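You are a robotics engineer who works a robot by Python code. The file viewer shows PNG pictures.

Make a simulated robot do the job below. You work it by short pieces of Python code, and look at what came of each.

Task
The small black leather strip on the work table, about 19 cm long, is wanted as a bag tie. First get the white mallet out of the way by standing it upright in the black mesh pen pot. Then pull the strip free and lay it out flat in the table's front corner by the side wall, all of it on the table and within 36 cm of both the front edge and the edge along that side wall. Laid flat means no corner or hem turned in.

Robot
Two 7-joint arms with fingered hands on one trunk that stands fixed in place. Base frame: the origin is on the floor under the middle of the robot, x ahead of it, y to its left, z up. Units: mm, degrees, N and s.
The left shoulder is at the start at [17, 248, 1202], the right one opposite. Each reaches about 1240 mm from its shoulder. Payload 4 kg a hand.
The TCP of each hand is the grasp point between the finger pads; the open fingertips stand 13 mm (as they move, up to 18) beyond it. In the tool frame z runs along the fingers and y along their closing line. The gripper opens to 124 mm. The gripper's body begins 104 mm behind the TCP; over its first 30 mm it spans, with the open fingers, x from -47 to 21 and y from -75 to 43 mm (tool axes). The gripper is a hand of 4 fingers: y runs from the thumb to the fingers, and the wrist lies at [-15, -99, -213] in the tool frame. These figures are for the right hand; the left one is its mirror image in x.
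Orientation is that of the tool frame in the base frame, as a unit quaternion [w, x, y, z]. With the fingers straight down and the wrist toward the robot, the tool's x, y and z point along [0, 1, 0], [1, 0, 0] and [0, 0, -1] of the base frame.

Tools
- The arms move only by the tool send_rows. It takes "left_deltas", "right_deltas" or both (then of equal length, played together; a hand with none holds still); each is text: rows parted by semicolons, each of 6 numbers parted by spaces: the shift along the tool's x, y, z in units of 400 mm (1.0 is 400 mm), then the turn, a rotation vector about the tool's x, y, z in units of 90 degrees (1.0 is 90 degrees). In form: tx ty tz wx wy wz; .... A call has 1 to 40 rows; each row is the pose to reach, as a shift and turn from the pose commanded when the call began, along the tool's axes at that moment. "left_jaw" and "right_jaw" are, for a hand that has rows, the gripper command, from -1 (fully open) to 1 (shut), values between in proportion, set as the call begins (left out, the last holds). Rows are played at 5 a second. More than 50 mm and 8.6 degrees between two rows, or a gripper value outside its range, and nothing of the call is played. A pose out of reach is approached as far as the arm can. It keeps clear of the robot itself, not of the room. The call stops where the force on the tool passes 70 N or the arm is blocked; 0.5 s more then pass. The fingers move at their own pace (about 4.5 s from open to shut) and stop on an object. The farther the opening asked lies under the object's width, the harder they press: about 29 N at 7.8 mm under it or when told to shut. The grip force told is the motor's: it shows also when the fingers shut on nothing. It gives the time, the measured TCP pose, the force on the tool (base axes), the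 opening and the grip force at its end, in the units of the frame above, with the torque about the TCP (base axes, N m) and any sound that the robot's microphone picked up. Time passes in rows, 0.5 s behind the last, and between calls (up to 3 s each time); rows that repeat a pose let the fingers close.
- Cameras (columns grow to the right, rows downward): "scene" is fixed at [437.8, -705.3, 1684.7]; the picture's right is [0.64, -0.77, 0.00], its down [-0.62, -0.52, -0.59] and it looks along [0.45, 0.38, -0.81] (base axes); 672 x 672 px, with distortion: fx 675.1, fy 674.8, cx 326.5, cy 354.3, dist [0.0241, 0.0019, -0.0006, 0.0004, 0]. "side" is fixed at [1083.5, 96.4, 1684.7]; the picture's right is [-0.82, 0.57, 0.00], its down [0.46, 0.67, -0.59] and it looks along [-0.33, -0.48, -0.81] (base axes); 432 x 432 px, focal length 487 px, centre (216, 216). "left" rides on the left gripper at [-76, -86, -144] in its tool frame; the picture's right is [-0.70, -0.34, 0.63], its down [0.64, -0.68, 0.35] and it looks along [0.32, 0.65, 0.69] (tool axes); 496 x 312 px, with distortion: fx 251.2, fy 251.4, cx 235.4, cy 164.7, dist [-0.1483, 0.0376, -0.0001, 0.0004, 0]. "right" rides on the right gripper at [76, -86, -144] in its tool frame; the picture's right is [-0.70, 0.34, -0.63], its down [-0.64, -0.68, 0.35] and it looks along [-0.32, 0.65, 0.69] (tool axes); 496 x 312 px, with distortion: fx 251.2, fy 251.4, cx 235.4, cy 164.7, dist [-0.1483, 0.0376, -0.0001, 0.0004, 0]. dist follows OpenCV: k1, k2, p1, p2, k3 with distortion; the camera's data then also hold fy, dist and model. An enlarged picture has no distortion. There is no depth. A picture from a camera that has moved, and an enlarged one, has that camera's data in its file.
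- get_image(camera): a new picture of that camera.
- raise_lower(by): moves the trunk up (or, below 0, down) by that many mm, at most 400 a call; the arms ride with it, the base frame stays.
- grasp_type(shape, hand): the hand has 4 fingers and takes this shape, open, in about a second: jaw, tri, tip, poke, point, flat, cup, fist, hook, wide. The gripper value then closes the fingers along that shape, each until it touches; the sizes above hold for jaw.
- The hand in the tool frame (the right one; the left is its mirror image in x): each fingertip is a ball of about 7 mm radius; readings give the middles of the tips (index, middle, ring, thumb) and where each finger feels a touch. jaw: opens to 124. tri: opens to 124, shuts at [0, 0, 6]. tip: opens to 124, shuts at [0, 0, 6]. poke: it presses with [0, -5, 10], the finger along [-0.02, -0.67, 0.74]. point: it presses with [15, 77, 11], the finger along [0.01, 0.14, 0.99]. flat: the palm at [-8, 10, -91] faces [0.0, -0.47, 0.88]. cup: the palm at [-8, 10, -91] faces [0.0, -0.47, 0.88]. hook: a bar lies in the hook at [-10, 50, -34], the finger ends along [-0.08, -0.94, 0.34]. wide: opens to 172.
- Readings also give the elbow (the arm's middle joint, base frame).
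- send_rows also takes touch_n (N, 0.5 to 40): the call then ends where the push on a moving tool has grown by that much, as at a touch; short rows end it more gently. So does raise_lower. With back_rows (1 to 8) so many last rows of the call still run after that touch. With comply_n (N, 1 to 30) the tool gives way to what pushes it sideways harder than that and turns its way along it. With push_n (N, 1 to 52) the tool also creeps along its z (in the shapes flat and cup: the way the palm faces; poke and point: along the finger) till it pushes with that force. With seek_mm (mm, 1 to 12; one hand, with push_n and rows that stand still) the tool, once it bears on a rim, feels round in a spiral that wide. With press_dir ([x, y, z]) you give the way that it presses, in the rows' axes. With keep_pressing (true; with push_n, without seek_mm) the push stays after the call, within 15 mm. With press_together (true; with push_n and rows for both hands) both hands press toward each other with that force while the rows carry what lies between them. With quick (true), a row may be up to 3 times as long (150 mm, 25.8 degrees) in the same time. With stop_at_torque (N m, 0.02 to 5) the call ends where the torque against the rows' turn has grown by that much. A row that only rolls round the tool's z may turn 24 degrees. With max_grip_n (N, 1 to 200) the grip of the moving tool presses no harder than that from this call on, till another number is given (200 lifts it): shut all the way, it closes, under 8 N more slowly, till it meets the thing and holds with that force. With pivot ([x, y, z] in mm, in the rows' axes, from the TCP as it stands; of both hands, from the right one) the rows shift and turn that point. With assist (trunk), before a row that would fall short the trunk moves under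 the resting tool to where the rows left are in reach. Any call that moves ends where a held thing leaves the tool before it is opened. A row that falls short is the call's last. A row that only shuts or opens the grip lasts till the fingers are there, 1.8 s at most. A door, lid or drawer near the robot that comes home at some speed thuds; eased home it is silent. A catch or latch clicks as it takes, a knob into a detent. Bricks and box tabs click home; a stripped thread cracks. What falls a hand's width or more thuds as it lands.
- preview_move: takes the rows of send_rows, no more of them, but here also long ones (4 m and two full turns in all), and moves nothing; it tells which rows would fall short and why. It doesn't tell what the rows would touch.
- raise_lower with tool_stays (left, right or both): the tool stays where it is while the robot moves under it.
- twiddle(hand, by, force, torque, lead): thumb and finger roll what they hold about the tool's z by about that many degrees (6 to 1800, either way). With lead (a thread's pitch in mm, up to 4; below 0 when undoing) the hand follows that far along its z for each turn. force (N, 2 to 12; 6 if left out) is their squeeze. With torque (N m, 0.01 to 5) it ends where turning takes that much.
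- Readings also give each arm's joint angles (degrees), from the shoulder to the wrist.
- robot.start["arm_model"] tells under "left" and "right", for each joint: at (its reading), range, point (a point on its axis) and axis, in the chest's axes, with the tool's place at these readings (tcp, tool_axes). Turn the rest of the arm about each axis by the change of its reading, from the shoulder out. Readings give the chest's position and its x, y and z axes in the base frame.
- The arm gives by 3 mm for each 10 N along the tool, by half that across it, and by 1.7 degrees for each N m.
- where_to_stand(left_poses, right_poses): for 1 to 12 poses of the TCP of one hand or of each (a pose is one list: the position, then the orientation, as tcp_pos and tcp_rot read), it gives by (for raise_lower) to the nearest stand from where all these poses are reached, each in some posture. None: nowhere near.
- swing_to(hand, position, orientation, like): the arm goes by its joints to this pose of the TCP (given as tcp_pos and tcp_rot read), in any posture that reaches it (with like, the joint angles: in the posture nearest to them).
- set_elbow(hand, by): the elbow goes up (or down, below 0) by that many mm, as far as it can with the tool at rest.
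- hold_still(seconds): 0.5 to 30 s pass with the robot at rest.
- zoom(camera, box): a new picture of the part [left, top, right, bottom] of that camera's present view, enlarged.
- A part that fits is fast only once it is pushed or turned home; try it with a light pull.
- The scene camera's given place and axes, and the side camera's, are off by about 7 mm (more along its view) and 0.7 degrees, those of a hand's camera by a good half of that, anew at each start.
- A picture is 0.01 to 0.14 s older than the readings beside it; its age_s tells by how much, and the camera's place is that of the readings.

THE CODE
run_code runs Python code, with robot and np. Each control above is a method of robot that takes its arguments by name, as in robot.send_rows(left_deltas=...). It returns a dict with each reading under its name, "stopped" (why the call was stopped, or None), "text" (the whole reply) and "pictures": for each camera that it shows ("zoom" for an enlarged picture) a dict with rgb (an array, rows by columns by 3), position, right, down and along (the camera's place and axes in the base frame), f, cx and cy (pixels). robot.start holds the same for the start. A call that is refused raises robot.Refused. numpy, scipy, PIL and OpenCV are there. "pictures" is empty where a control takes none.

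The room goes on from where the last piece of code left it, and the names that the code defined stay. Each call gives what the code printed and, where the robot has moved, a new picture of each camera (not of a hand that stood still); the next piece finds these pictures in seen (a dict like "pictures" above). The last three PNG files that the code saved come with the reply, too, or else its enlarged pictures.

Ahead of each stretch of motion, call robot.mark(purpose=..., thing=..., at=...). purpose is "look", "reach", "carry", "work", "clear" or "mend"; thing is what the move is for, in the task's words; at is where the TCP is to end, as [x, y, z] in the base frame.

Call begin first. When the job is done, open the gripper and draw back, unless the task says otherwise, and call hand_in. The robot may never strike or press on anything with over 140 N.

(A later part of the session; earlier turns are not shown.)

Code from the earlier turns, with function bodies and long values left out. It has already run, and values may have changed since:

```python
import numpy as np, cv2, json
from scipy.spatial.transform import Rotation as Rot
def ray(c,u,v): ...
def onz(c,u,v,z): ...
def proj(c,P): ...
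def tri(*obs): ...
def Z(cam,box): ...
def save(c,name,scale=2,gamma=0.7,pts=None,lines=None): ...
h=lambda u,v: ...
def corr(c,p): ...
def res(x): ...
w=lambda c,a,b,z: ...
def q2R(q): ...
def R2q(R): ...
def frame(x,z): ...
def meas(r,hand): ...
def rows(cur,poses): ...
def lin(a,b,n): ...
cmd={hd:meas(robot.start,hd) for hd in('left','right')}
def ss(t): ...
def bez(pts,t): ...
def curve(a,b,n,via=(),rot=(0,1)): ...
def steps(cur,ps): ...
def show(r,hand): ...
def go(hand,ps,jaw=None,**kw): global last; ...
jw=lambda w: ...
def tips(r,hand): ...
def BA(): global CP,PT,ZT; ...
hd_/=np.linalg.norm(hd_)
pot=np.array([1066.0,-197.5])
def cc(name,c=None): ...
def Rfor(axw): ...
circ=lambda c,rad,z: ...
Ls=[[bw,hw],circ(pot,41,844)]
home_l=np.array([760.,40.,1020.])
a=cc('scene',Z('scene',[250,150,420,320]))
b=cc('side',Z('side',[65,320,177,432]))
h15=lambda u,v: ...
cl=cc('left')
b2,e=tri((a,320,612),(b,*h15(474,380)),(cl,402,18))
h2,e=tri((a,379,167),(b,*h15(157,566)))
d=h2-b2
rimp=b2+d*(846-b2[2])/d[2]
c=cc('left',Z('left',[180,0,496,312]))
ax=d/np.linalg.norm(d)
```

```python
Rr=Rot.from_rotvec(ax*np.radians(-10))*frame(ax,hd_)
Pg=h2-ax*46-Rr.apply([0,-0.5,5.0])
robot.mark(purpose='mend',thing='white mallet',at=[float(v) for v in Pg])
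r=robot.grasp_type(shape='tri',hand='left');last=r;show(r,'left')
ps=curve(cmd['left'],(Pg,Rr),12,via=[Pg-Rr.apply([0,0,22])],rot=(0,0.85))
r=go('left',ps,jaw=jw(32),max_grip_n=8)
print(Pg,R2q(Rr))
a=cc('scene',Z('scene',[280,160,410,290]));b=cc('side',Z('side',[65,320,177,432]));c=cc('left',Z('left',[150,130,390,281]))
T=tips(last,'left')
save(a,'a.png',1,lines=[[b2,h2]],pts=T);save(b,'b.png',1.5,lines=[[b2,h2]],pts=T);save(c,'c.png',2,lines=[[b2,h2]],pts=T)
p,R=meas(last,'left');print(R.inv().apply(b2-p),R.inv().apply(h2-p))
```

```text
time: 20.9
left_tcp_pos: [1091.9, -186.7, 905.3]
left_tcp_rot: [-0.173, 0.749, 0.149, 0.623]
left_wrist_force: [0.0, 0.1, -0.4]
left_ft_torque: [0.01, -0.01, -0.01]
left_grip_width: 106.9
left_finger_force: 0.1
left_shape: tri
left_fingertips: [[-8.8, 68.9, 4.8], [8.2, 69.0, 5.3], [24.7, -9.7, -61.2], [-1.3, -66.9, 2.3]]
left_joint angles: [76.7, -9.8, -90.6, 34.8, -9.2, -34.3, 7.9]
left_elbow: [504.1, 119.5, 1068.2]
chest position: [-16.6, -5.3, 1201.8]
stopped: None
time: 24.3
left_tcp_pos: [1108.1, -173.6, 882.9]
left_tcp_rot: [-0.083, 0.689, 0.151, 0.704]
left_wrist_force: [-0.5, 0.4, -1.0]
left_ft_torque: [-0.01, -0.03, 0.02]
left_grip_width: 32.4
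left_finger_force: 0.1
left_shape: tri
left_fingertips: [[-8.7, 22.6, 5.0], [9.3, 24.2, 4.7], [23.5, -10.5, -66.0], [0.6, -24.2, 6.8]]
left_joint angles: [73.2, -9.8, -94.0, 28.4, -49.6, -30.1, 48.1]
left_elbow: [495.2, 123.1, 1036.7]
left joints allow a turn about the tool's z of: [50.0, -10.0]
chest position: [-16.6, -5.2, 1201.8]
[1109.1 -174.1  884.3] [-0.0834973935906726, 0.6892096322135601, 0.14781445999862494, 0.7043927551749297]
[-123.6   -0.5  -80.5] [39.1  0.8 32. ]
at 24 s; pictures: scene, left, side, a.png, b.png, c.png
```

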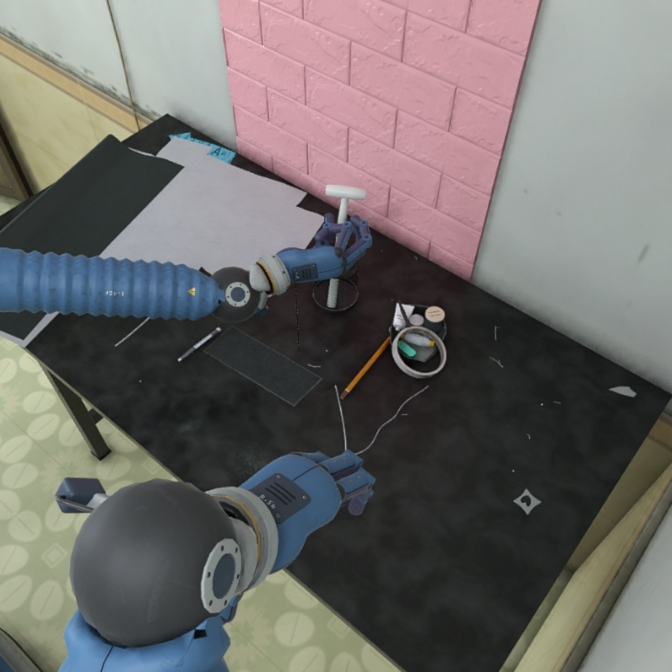

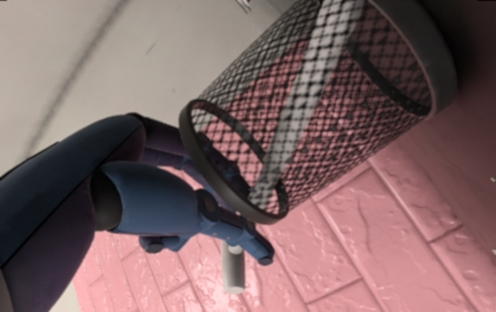

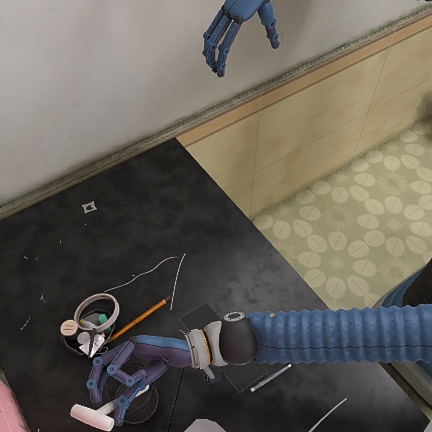

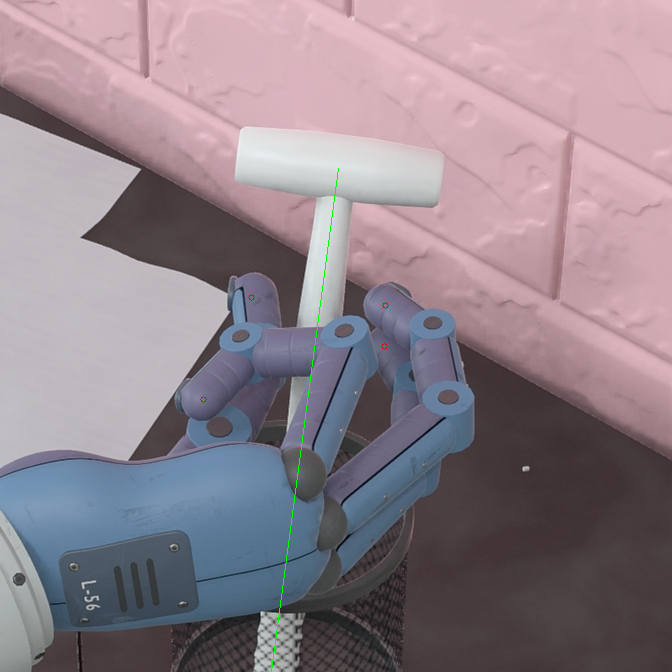

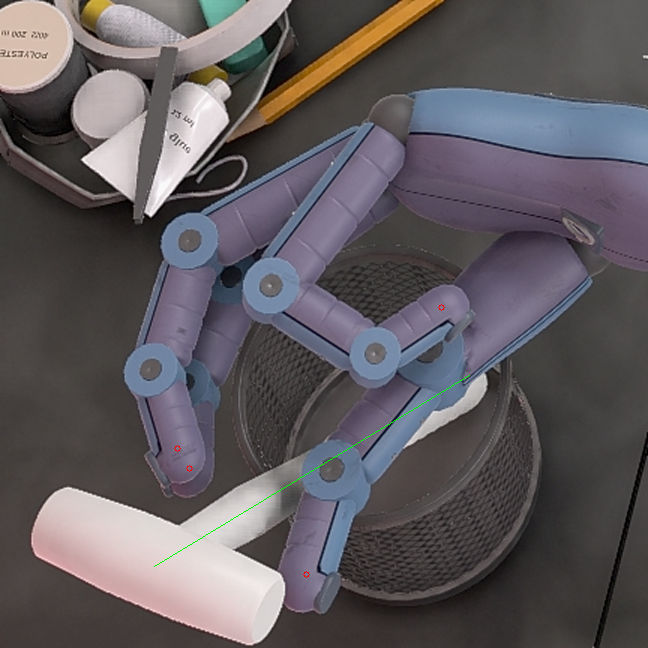

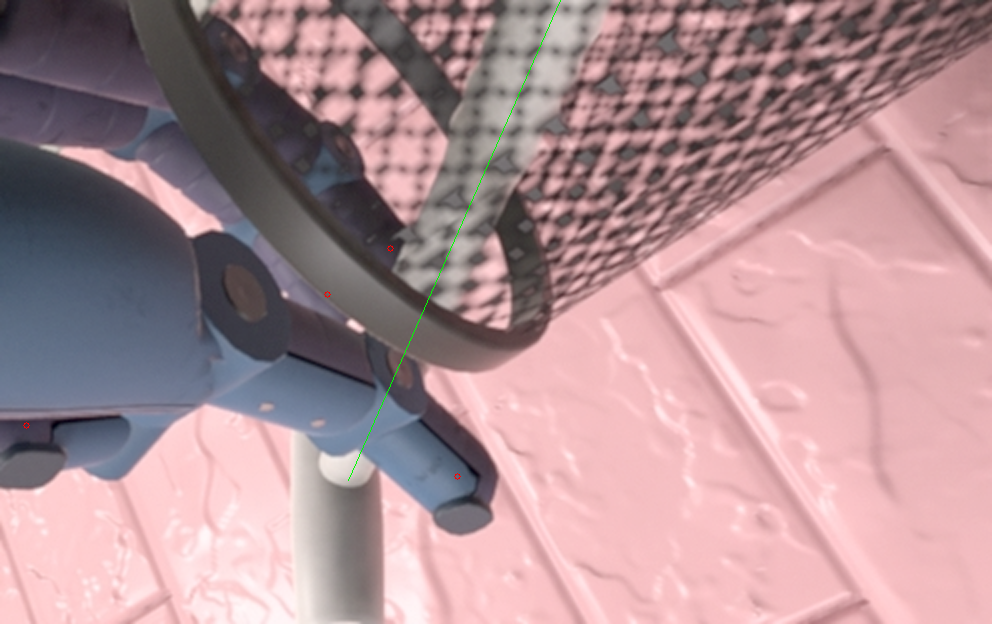

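```python
def framex(x,z):
    x=np.array(x,float)/np.linalg.norm(x);z=np.array(z,float);return frame(x,z-x*(z@x))
best=None
for yaw in (-10,-18,-26):
    Rr=Rot.from_rotvec(ax*np.radians(yaw))*framex(ax,hd_)
    Pg=h2-ax*46-Rr.apply([0,-0.5,4.5])
    ps=curve(cmd['left'],(Pg,Rr),8)
    t=robot.preview_move(left_deltas=rows(cmd['left'],ps))['text']
    print(yaw,Pg,steps(cmd['left'],ps),t,np.linalg.norm(Pg+Rr.apply([15,-99,-213])-[17,248,1202]),Rr.inv().apply(b2-Pg),Rr.inv().apply(h2-Pg))
    if best is None and 'every row is in reach' in t and yaw<=-18: best=(Pg,Rr,ps)
if best:
    Pg,Rr,ps=best
    r=go('left',ps)
    p,R=meas(last,'left');print(R.inv().apply(b2-p),R.inv().apply(h2-p))
    a=cc('scene',Z('scene',[280,160,410,290]));b=cc('side',Z('side',[65,320,177,432]));c=cc('left',Z('left',[150,130,390,281]))
    T=tips(last,'left')
    save(a,'a.png',1,lines=[[b2,h2]],pts=T);save(b,'b.png',1.5,lines=[[b2,h2]],pts=T);save(c,'c.png',2,lines=[[b2,h2]],pts=T)
```

```text
-10 [1110.3 -173.5  886.8] (np.float64(0.5274933413326373), np.float64(6.371320169467224)) every row is in reach
left fingertips at the last pose, as now bent (base frame): [[1116.0, -196.0, 879.0], [1126.0, -192.0, 894.0], [1065.0, -171.0, 943.0], [1107.0, -149.0, 880.0]] 991.2493104019323 [-151.8   -0.5    4.5] [46.  -0.5  4.5]
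-18 [1110.  -172.9  886.8] (np.float64(0.5407177241751402), np.float64(6.533342926535241)) every row is in reach
left fingertips at the last pose, as now bent (base frame): [[1114.0, -197.0, 880.0], [1123.0, -193.0, 895.0], [1063.0, -161.0, 941.0], [1110.0, -149.0, 879.0]] 985.3549968674965 [-151.8   -0.5    4.5] [46.  -0.5  4.5]
-26 [1109.9 -172.3  886.7] (np.float64(0.5751748963479866), np.float64(6.996918176471303)) every row is in reach
left fingertips at the last pose, as now bent (base frame): [[1111.0, -197.0, 882.0], [1120.0, -193.0, 897.0], [1063.0, -152.0, 938.0], [1113.0, -149.0, 877.0]] 985.0941097173329 [-151.8   -0.5    4.5] [46.  -0.5  4.5]
stopped: None
time: 27.0
left_tcp_pos: [1107.9, -174.2, 887.1]
left_tcp_rot: [0.024, 0.868, 0.136, 0.478]
left_wrist_force: [0.5, 0.7, 0.8]
left_ft_torque: [0.01, -0.01, 0.02]
left_grip_width: 32.4
left_finger_force: 0.0
left_shape: tri
left_fingertips: [[-8.7, 22.6, 5.0], [9.3, 24.2, 4.7], [23.5, -10.5, -66.0], [0.6, -24.2, 6.8]]
left_joint angles: [87.2, -5.3, -116.0, 34.5, 27.6, -4.9, 22.3]
left_elbow: [527.9, 168.2, 1146.3]
left joints allow a turn about the tool's z of: [0.0, 0.0]
chest position: [-16.3, -5.0, 1203.2]
[-150.7   -2.     6.3] [47.2 -1.1  6.7]
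at 27 s; pictures: scene, left, side, a.png, b.png, c.png
```

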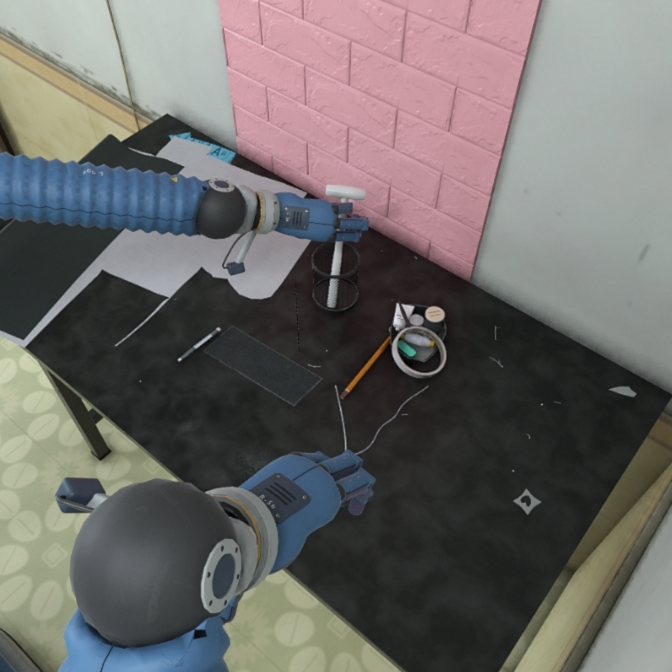

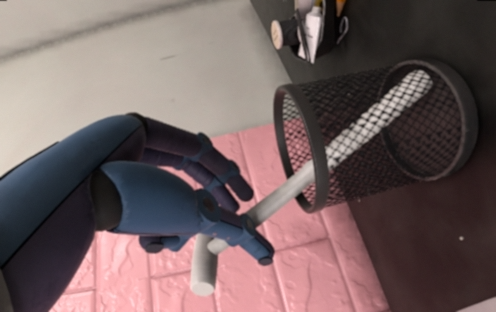

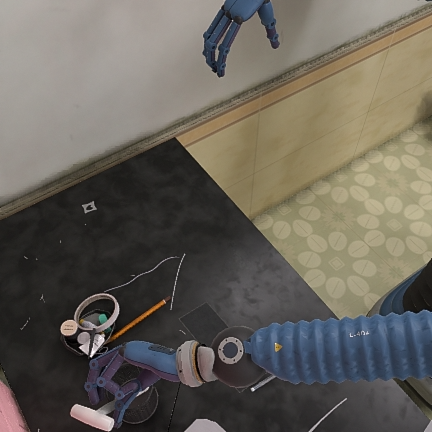

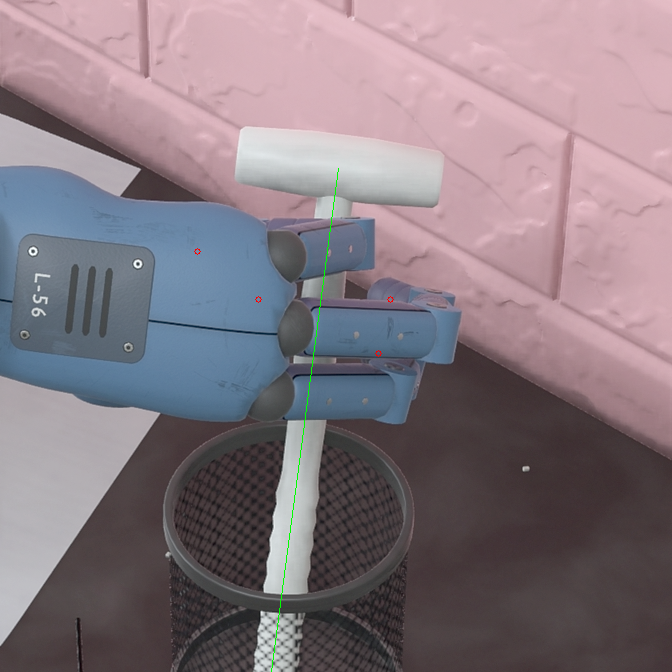

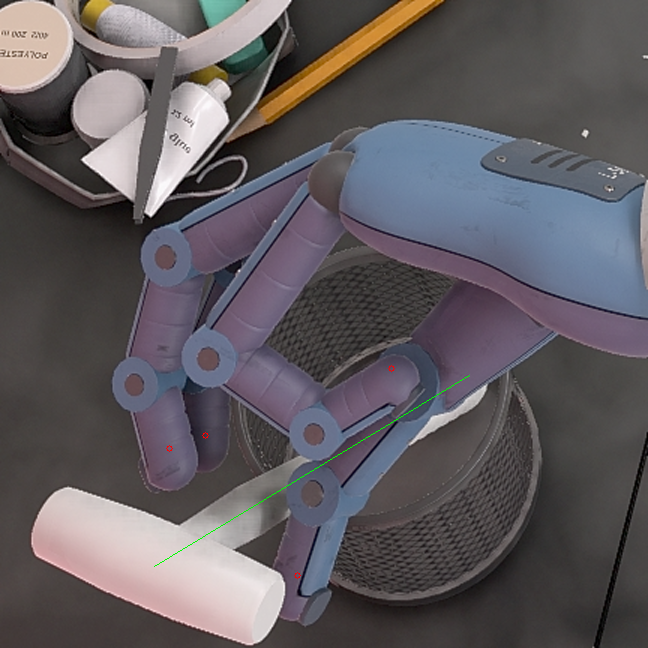

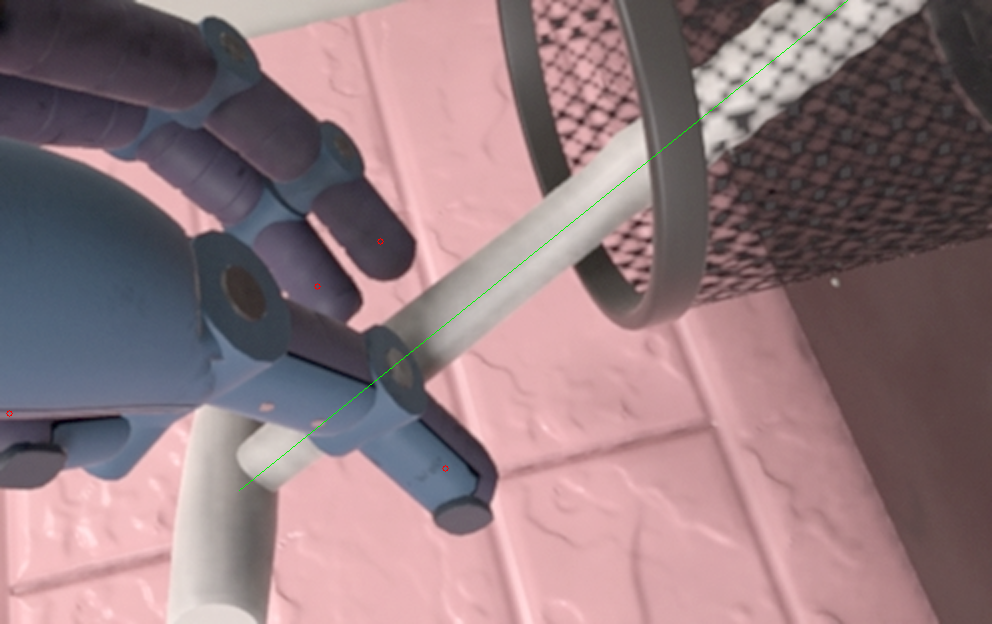

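```python
r=go('left',[cmd['left']],jaw=1,max_grip_n=8)
p,R=meas(last,'left');cmd['left']=(p,R)
bT=R.inv().apply(h2-ax*200-p);hT=R.inv().apply(h2-p);axT=(hT-bT)/np.linalg.norm(hT-bT);print(bT,hT)
def Rfor(axw,zdir):
    R0=framex([0,0,1],zdir);a_=R0.apply(axT);axw=np.array(axw,float)/np.linalg.norm(axw)
    v=np.cross(a_,axw);return Rot.from_rotvec(v/np.linalg.norm(v)*np.arcsin(np.linalg.norm(v)))*R0
zdir=np.array([np.cos(np.radians(20)),np.sin(np.radians(20)),0])
Rv=Rfor([0,0,1],zdir);bw=np.r_[pot,762]+hd_*19
ps=curve(cmd['left'],(bw-Rv.apply(bT),Rv),12,via=[p+[0,0,22]-hd_*12],rot=(0.05,1))
print(steps(cmd['left'],ps));ok=True
for p,R in ps:
    b_=p+R.apply(bT);a_=R.apply(axT);rp=b_+a_*(846-b_[2])/a_[2]
    print(p,b_,round(np.linalg.norm(b_[:2]-pot),1),round(np.linalg.norm(rp[:2]-pot),1))
    ok&=b_[2]>757 and np.linalg.norm(b_[:2]-pot)<34 and np.linalg.norm(rp[:2]-pot)<28
t=robot.preview_move(left_deltas=rows(cmd['left'],ps))['text'];print(t,ok)
if ok and 'every row is in reach' in t and last['left_finger_force']>5 and last['left_grip_width']>6:
    robot.mark(purpose='mend',thing='white mallet',at=[float(v) for v in ps[-1][0]])
    r=go('left',ps)
    p,R=meas(last,'left');bw=p+R.apply(bT);hw=p+R.apply(hT);print(bw,hw);Ls=[[bw,hw],circ(pot,41,844)]
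    a=cc('scene',Z('scene',[265,170,415,320]));b=cc('side',Z('side',[65,320,177,432]));c=cc('left',Z('left',[130,20,496,312]))
    save(a,'a.png',1.5,lines=Ls);save(b,'b.png',2,lines=Ls);save(c,'c.png',2,lines=Ls)
```

```text
stopped: None
time: 28.7
left_tcp_pos: [1107.8, -174.0, 886.9]
left_tcp_rot: [0.023, 0.868, 0.135, 0.478]
left_wrist_force: [0.2, 0.5, -1.2]
left_mean force: [0.01, -0.02, 0.04]
left_ft_torque: [0.02, 0.0, -0.01]
left_grip_width: 11.9
left_finger_force: 7.4
left_shape: tri
left_fingertips: [[-9.2, 11.7, 4.8], [8.8, 10.3, 5.5], [24.6, -10.0, -72.2], [0.0, -14.7, 7.1]]
left_touch: [[-9.1, 5.9, 4.1], [8.7, 4.5, 5.3], -, [-0.3, -7.1, 1.8]]
left_joint angles: [87.1, -5.3, -116.0, 34.6, 27.6, -4.9, 22.3]
left_elbow: [527.9, 168.2, 1146.3]
left joints allow a turn about the tool's z of: [0.0, 0.0]
chest position: [-16.3, -4.9, 1203.2]
[-152.7   -1.3    6.2] [47.3 -1.   6.6]
(np.float64(5.612489210835638), np.float64(4.747519281509581))
[1107.4 -174.2  887.8] [1035.1 -211.4  758.3] 33.9 26.6
[1106.2 -174.8  890.1] [1036.7 -210.9  758.8] 32.2 25.0
[1104.2 -175.9  893.4] [1040.2 -209.7  758.8] 28.5 23.4
[1101.6 -177.3  897.2] [1045.2 -207.9  758.5] 23.2 21.9
[1098.4 -179.1  901.2] [1051.2 -205.5  758.2] 16.8 20.8
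[1094.8 -181.3  904.8] [1057.7 -202.6  758.1] 9.8 20.1
[1090.9 -183.6  908. ] [1064.2 -199.5  758.4] 2.7 19.6
[1086.9 -186.   910.6] [1070.2 -196.3  759. ] 4.4 19.4
[1083.2 -188.3  912.5] [1075.4 -193.4  759.9] 10.3 19.2
[1080.1 -190.3  913.7] [1079.4 -191.   760.9] 14.9 19.1
[1077.9 -191.6  914.4] [1082.  -189.4  761.7] 17.9 19.0
[1077.1 -192.1  914.7] [1082.9 -188.9  762. ] 19.0 19.0
every row is in reach
left fingertips at the last pose, as now bent (base frame): [[1087.0, -199.0, 905.0], [1087.0, -198.0, 923.0], [1006.0, -205.0, 938.0], [1080.0, -174.0, 914.0]] True
stopped: None
time: 32.2
left_tcp_pos: [1078.7, -190.6, 915.1]
left_tcp_rot: [-0.118, 0.697, 0.122, 0.697]
left_wrist_force: [0.5, 0.2, -1.2]
left_ft_torque: [-0.03, 0.02, 0.02]
left_grip_width: 12.0
left_finger_force: 8.2
left_shape: tri
left_fingertips: [[-8.3, 11.1, 4.7], [8.8, 10.3, 5.5], [24.4, -5.9, -79.9], [0.0, -14.7, 7.1]]
left_touch: [[-10.2, 6.6, 4.0], [8.5, 5.0, 4.0], -, [0.1, -7.2, 2.0]]
left_joint angles: [73.7, -4.9, -88.7, 42.8, -33.4, -33.5, 22.2]
left_elbow: [507.4, 166.3, 1041.6]
left joints allow a turn about the tool's z of: [70.0, -40.0]
chest position: [-16.2, -6.7, 1201.0]
[1084.2 -188.1  762.4] [1084.6 -187.2  962.4]
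at 32 s; pictures: scene, left, side, a.png, b.png, c.png
```

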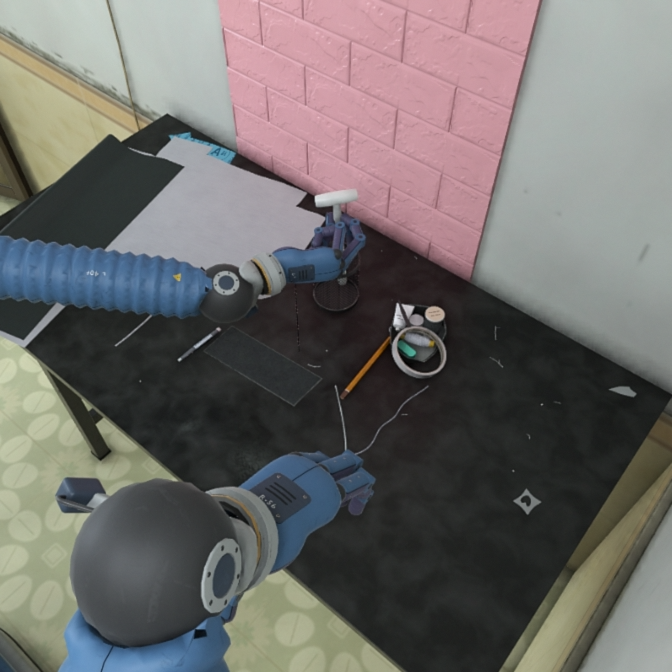

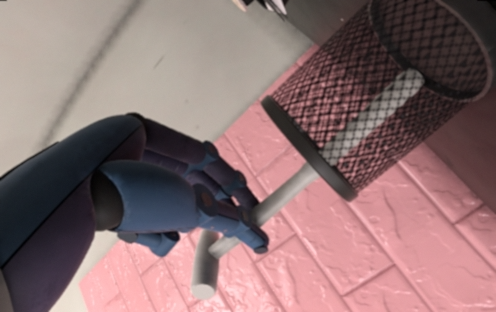

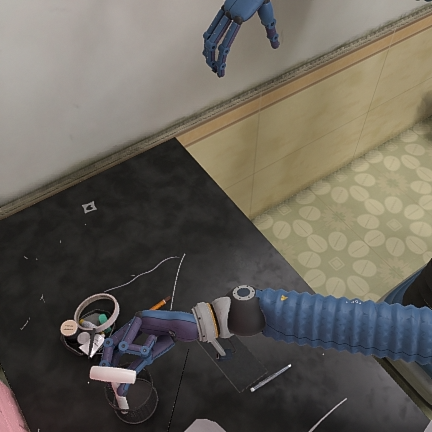

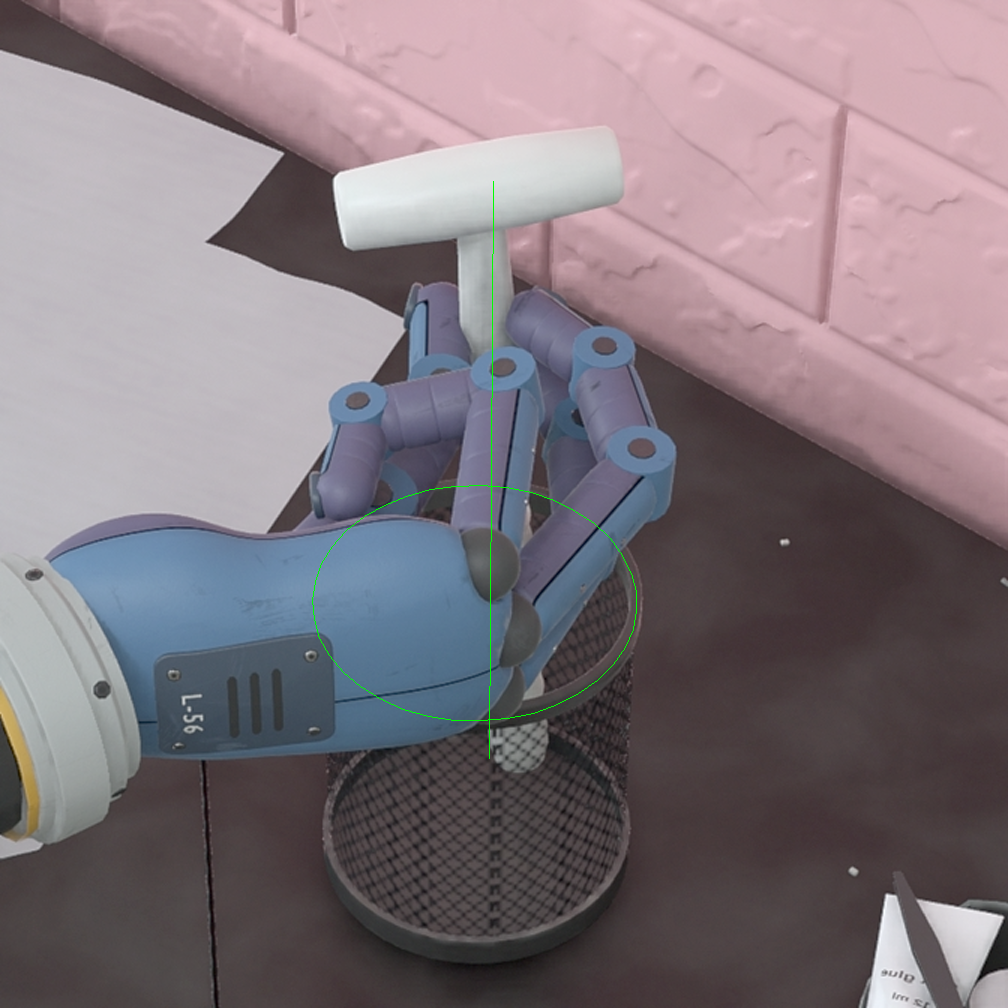

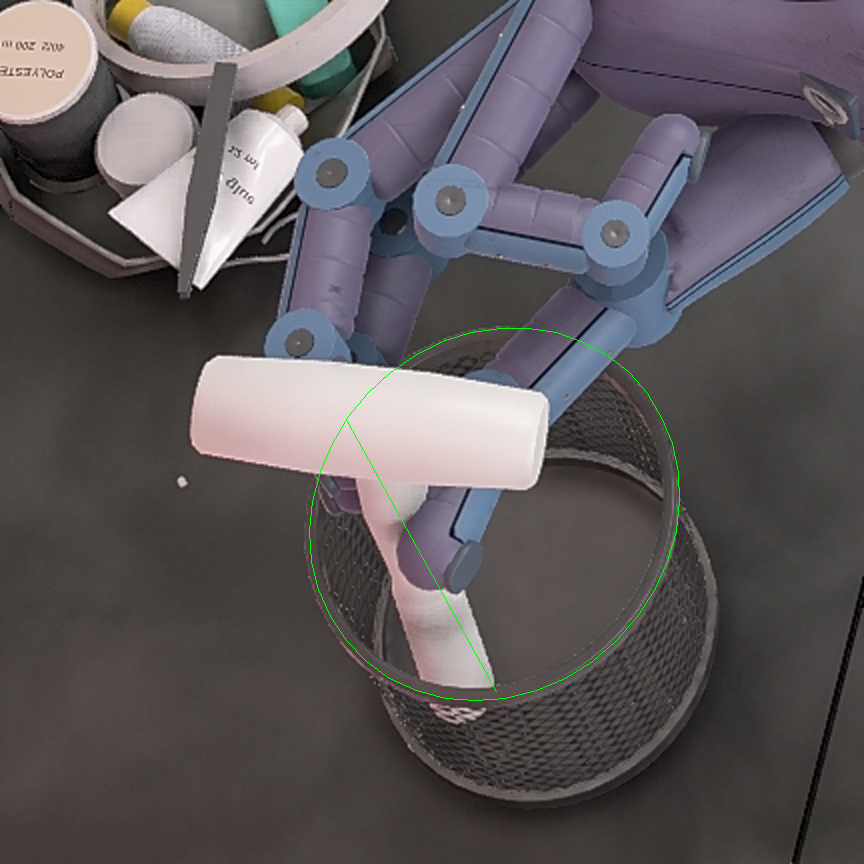

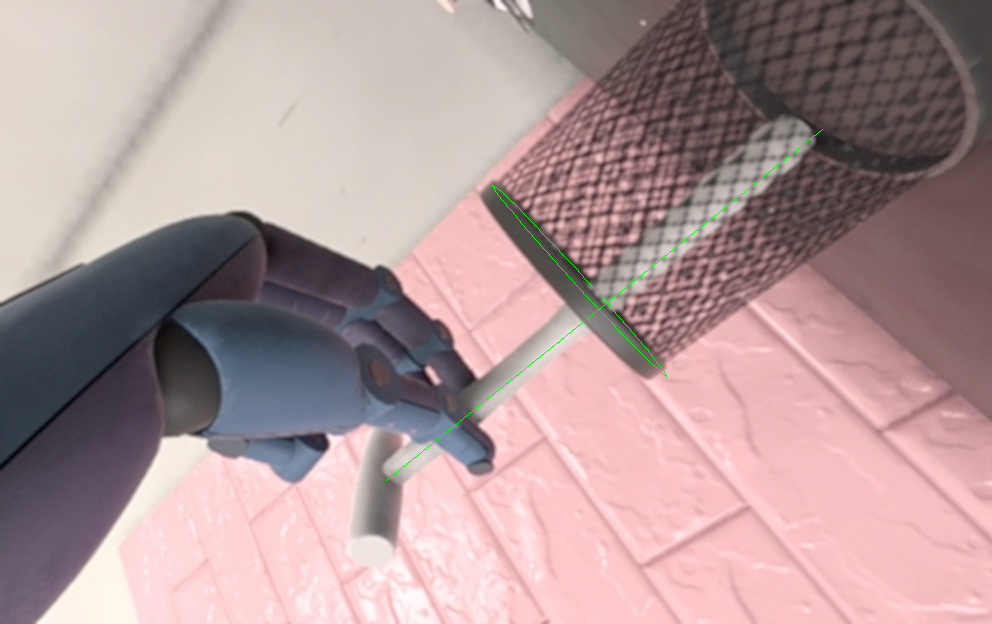

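```python
np.set_printoptions(precision=2)
b3,e=tri((a,*h15(521,753)),(b,*h(463,703)),(c,*h(803,129)));print(b3,e)
eL,e=tri((a,*h15(342,212)),(b,*h(537,440)),(c,*h(371,549)));print(eL,e)
eR,e=tri((a,*h15(615,162)),(b,*h(202,404)));print(eR,e)
h3=(eL+eR)/2;d3=h3-b3;print(h3,np.linalg.norm(d3),np.degrees(d3[:2]/d3[2]))
def outline(c,bb,hh,rad=8):
    u=(hh-bb)/np.linalg.norm(hh-bb);n=np.cross(u,bb-c['position']);n/=np.linalg.norm(n);m=np.cross(u,n)
    return [[bb,hh],[bb+n*rad,hh+n*rad],[bb-n*rad,hh-n*rad],[bb+6.5*(n*np.cos(t)+m*np.sin(t)) for t in np.linspace(0,6.283,30)]]
c2=cc('left',Z('left',[235,45,445,225]))
save(a,'a.png',1.5,lines=outline(a,b3,h3));save(b,'b.png',2,lines=outline(b,b3,h3));save(c2,'c.png',2.5,lines=outline(c2,b3,h3))
```

```text
[1092.29 -192.32  761.08] [0.6, 1.7, 1.3]
[1055.41 -165.03  960.66] [0.3, 1.4, 1.3]
[1106.55 -205.88  963.63] [0.3, 0.3]
[1080.98 -185.45  962.14] 201.49642942723654 [-3.22  1.96]
at 32 s; pictures: a.png, b.png, c.png
```

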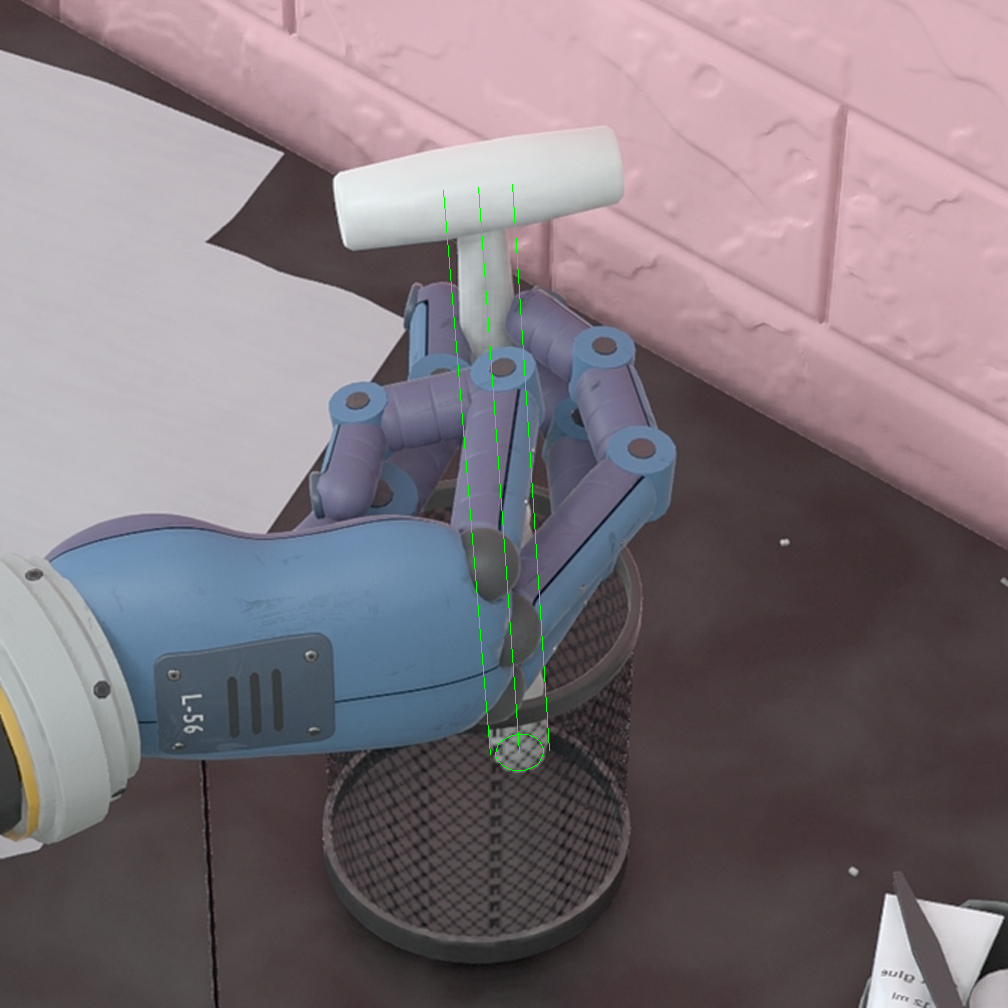

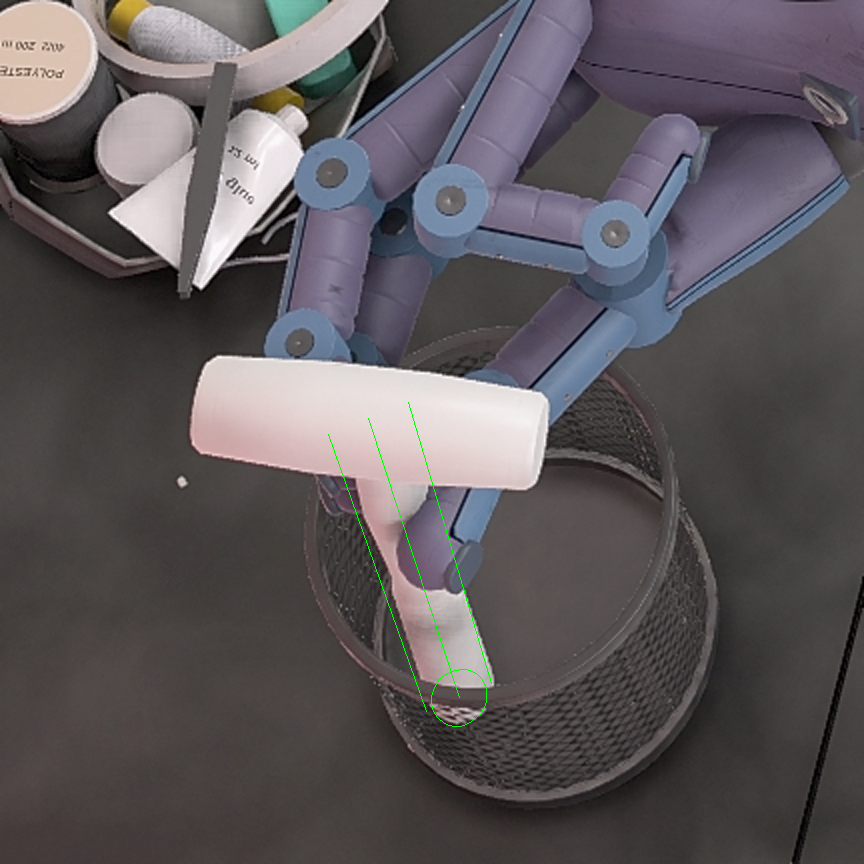

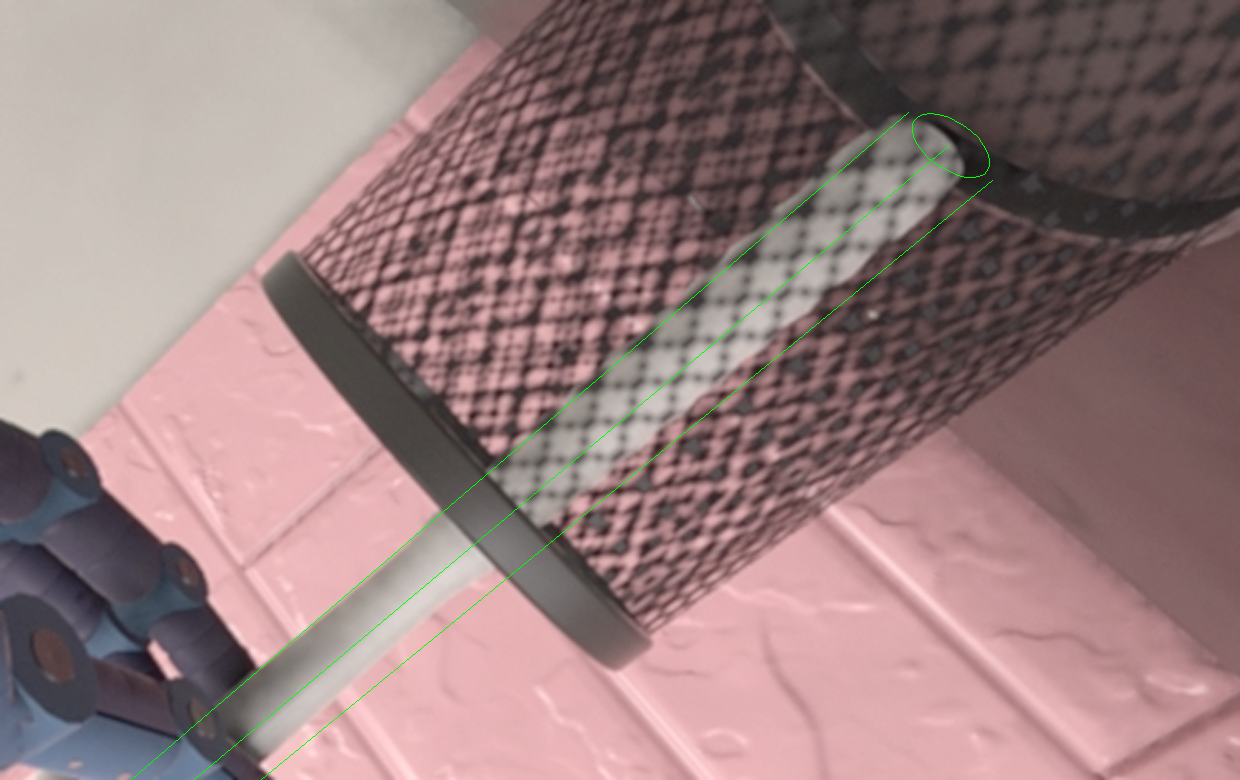

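```python
p,R=meas(last,'left');cmd['left']=(p,R)
bT=R.inv().apply(b3-p);hT=R.inv().apply(h3-p);axT=(hT-bT)/np.linalg.norm(hT-bT)
rad=np.array([np.cos(np.radians(15)),np.sin(np.radians(15)),0])
def turn(a_,b_):
    a_=a_/np.linalg.norm(a_);b_=b_/np.linalg.norm(b_);v=np.cross(a_,b_);return Rot.from_rotvec(v/np.linalg.norm(v)*np.arcsin(np.linalg.norm(v)))
Rv=turn(d3,np.array([0,0,1])+rad*np.radians(0.7))*R
bw=np.array([1090.7,-191.6,759.0]);p1=bw-Rv.apply(bT)
ps=lin(cmd['left'],(p1,Rv),4)+lin((p1,Rv),(p1-[0,0,9],Rv),7)
robot.mark(purpose='mend',thing='white mallet',at=[float(v) for v in p1-[0,0,5]])
r=go('left',ps,touch_n=2)
p,R=meas(last,'left');bw=p+R.apply(bT);hw=p+R.apply(hT);print(bw,hw,np.degrees((hw-bw)[:2]/201))
a=cc('scene',Z('scene',[265,170,415,320]));b=cc('side',Z('side',[65,320,177,432]));c=cc('left',Z('left',[130,20,496,312]))
save(a,'a.png',1.5,lines=outline(a,bw,hw));save(b,'b.png',2,lines=outline(b,bw,hw));save(c,'c.png',2,lines=outline(c,bw,hw))
```

```text
stopped: stopped in row 11 (left hand): the force on the tool changed by as much as was asked; the commanded pose now lies on the row's line, as far along as the tool got
time: 35.1
left_tcp_pos: [1088.0, -194.8, 906.7]
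left_tcp_rot: [-0.133, 0.716, 0.108, 0.676]
left_wrist_force: [-0.3, 0.1, -1.3]
left_ft_torque: [-0.02, 0.0, -0.02]
left_grip_width: 11.9
left_finger_force: 8.1
left_shape: tri
left_fingertips: [[-8.3, 11.1, 4.7], [8.8, 10.3, 5.5], [24.4, -5.9, -79.9], [0.0, -14.7, 7.1]]
left_touch: [[-8.9, 6.1, 5.8], [8.3, 4.9, 4.0], -, [-0.4, -7.5, 2.5]]
left_joint angles: [74.3, -6.7, -88.7, 39.2, -26.7, -30.5, 16.5]
left_elbow: [506.0, 151.5, 1046.2]
left joints allow a turn about the tool's z of: [50.0, -40.0]
chest position: [-16.3, -6.8, 1201.0]
stopped in row 11 (left hand): the force on the tool changed by as much as was asked; the commanded pose now lies on the row's line, as far along as the tool got
[1091.9  -191.74  752.15] [1093.22 -191.1   953.65] [0.37 0.18]
at 35 s; pictures: scene, left, side, a.png, b.png, c.png
```

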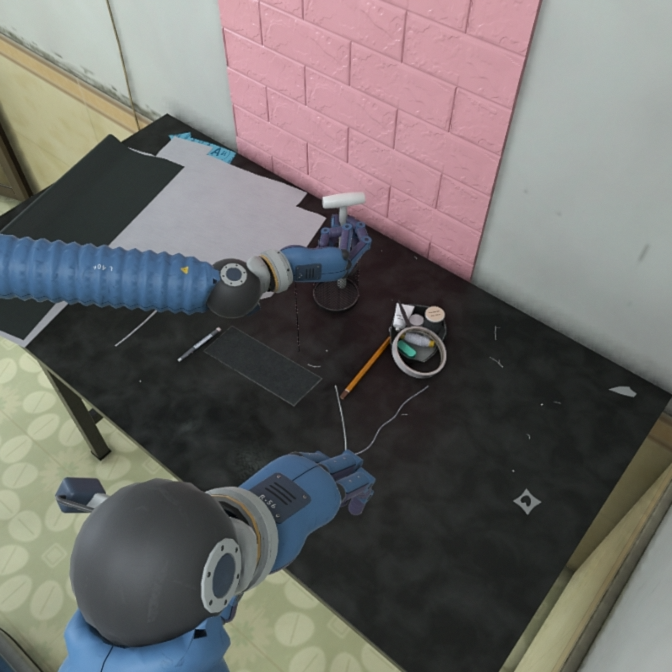

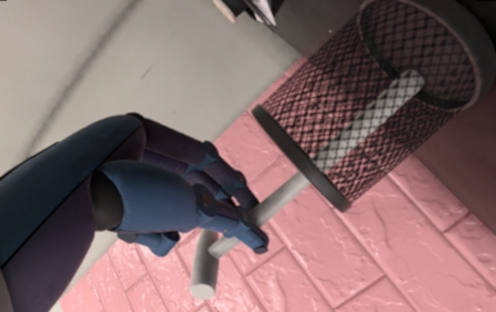

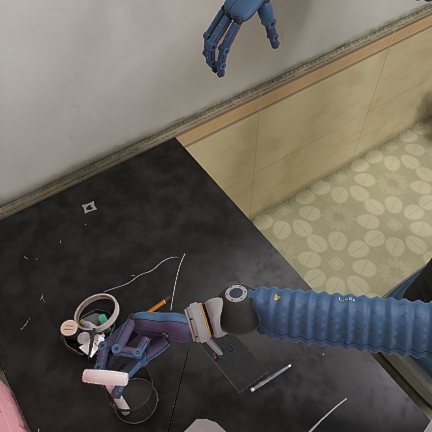

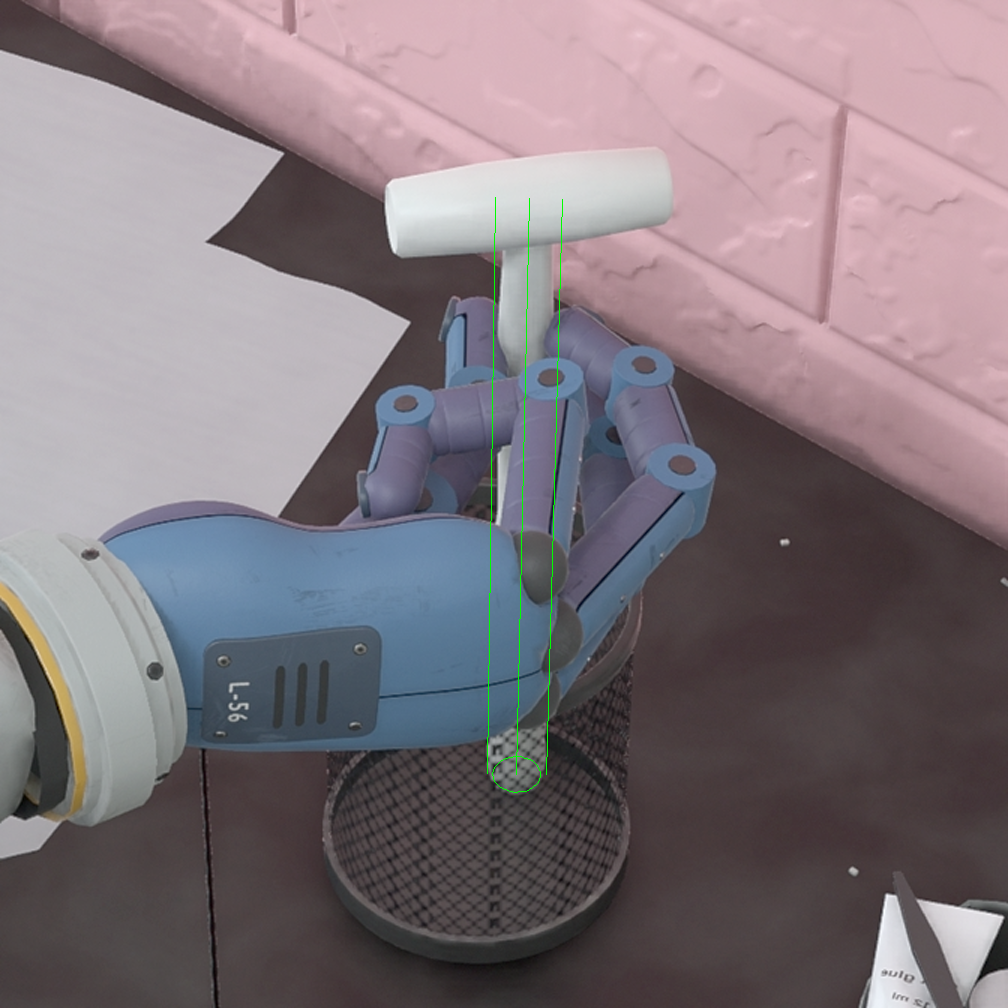

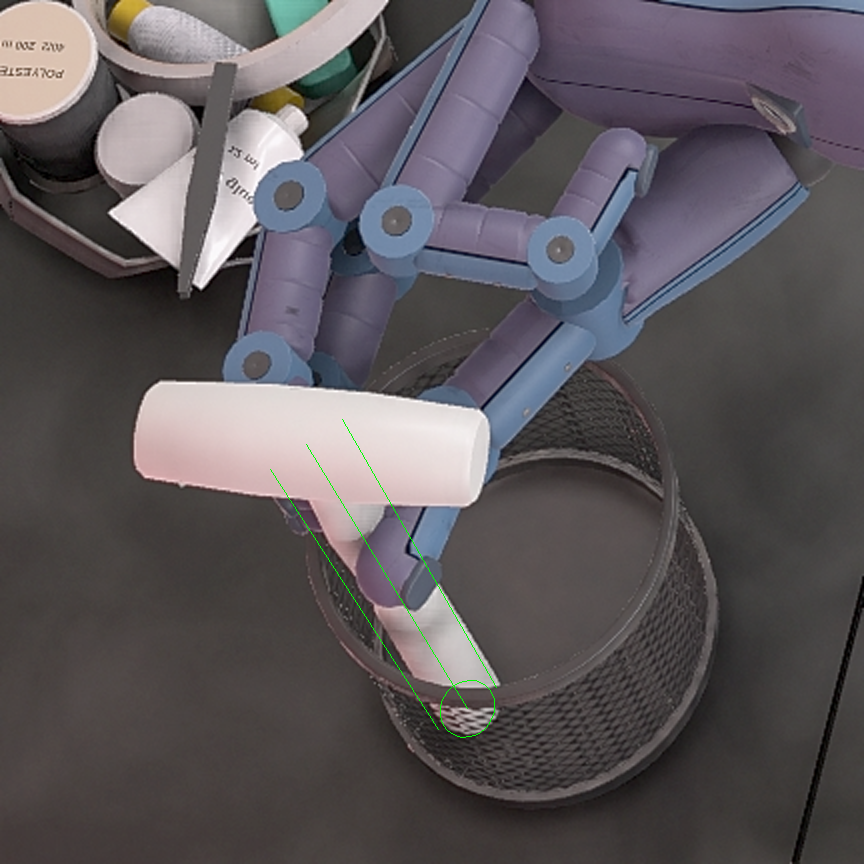

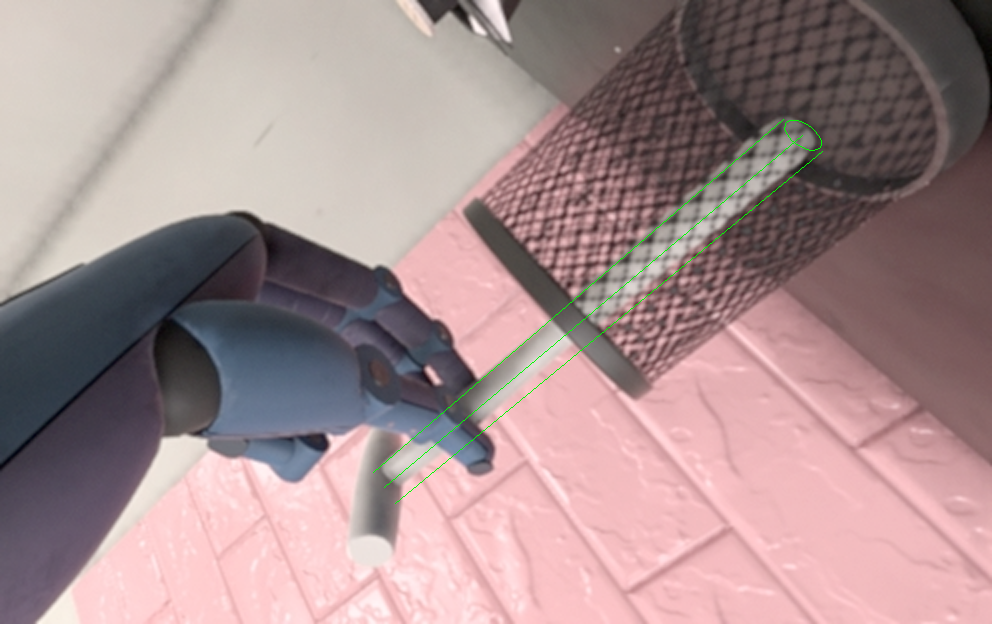

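```python
robot.mark(purpose='clear',thing='white mallet',at=[float(v) for v in home_l])
r=go('left',[cmd['left']],jaw=jw(30))
a=cc('scene',Z('scene',[265,170,415,320]));b=cc('side',Z('side',[65,320,177,432]));c=cc('left',Z('left',[130,20,496,312]))
save(a,'a.png',1,lines=outline(a,bw,hw));save(b,'b.png',1.5,lines=outline(b,bw,hw));save(c,'c.png',2,lines=outline(c,bw,hw))
```

```text
stopped: None
time: 36.7
left_tcp_pos: [1088.0, -194.7, 906.7]
left_tcp_rot: [-0.133, 0.716, 0.108, 0.676]
left_wrist_force: [-0.3, 0.0, 0.5]
left_mean force: [-0.06, 0.0, -0.06]
left_ft_torque: [-0.02, -0.01, 0.02]
left_grip_width: 31.9
left_finger_force: 0.0
left_shape: tri
left_fingertips: [[-8.0, 22.0, 5.4], [9.2, 21.6, 5.1], [24.2, -10.6, -67.5], [0.9, -23.4, 7.1]]
left_joint angles: [74.3, -6.7, -88.7, 39.2, -26.7, -30.5, 16.5]
left_elbow: [506.0, 151.5, 1046.2]
left joints allow a turn about the tool's z of: [50.0, -40.0]
chest position: [-16.3, -6.8, 1201.0]
at 37 s; pictures: scene, left, side, a.png, b.png, c.png
```

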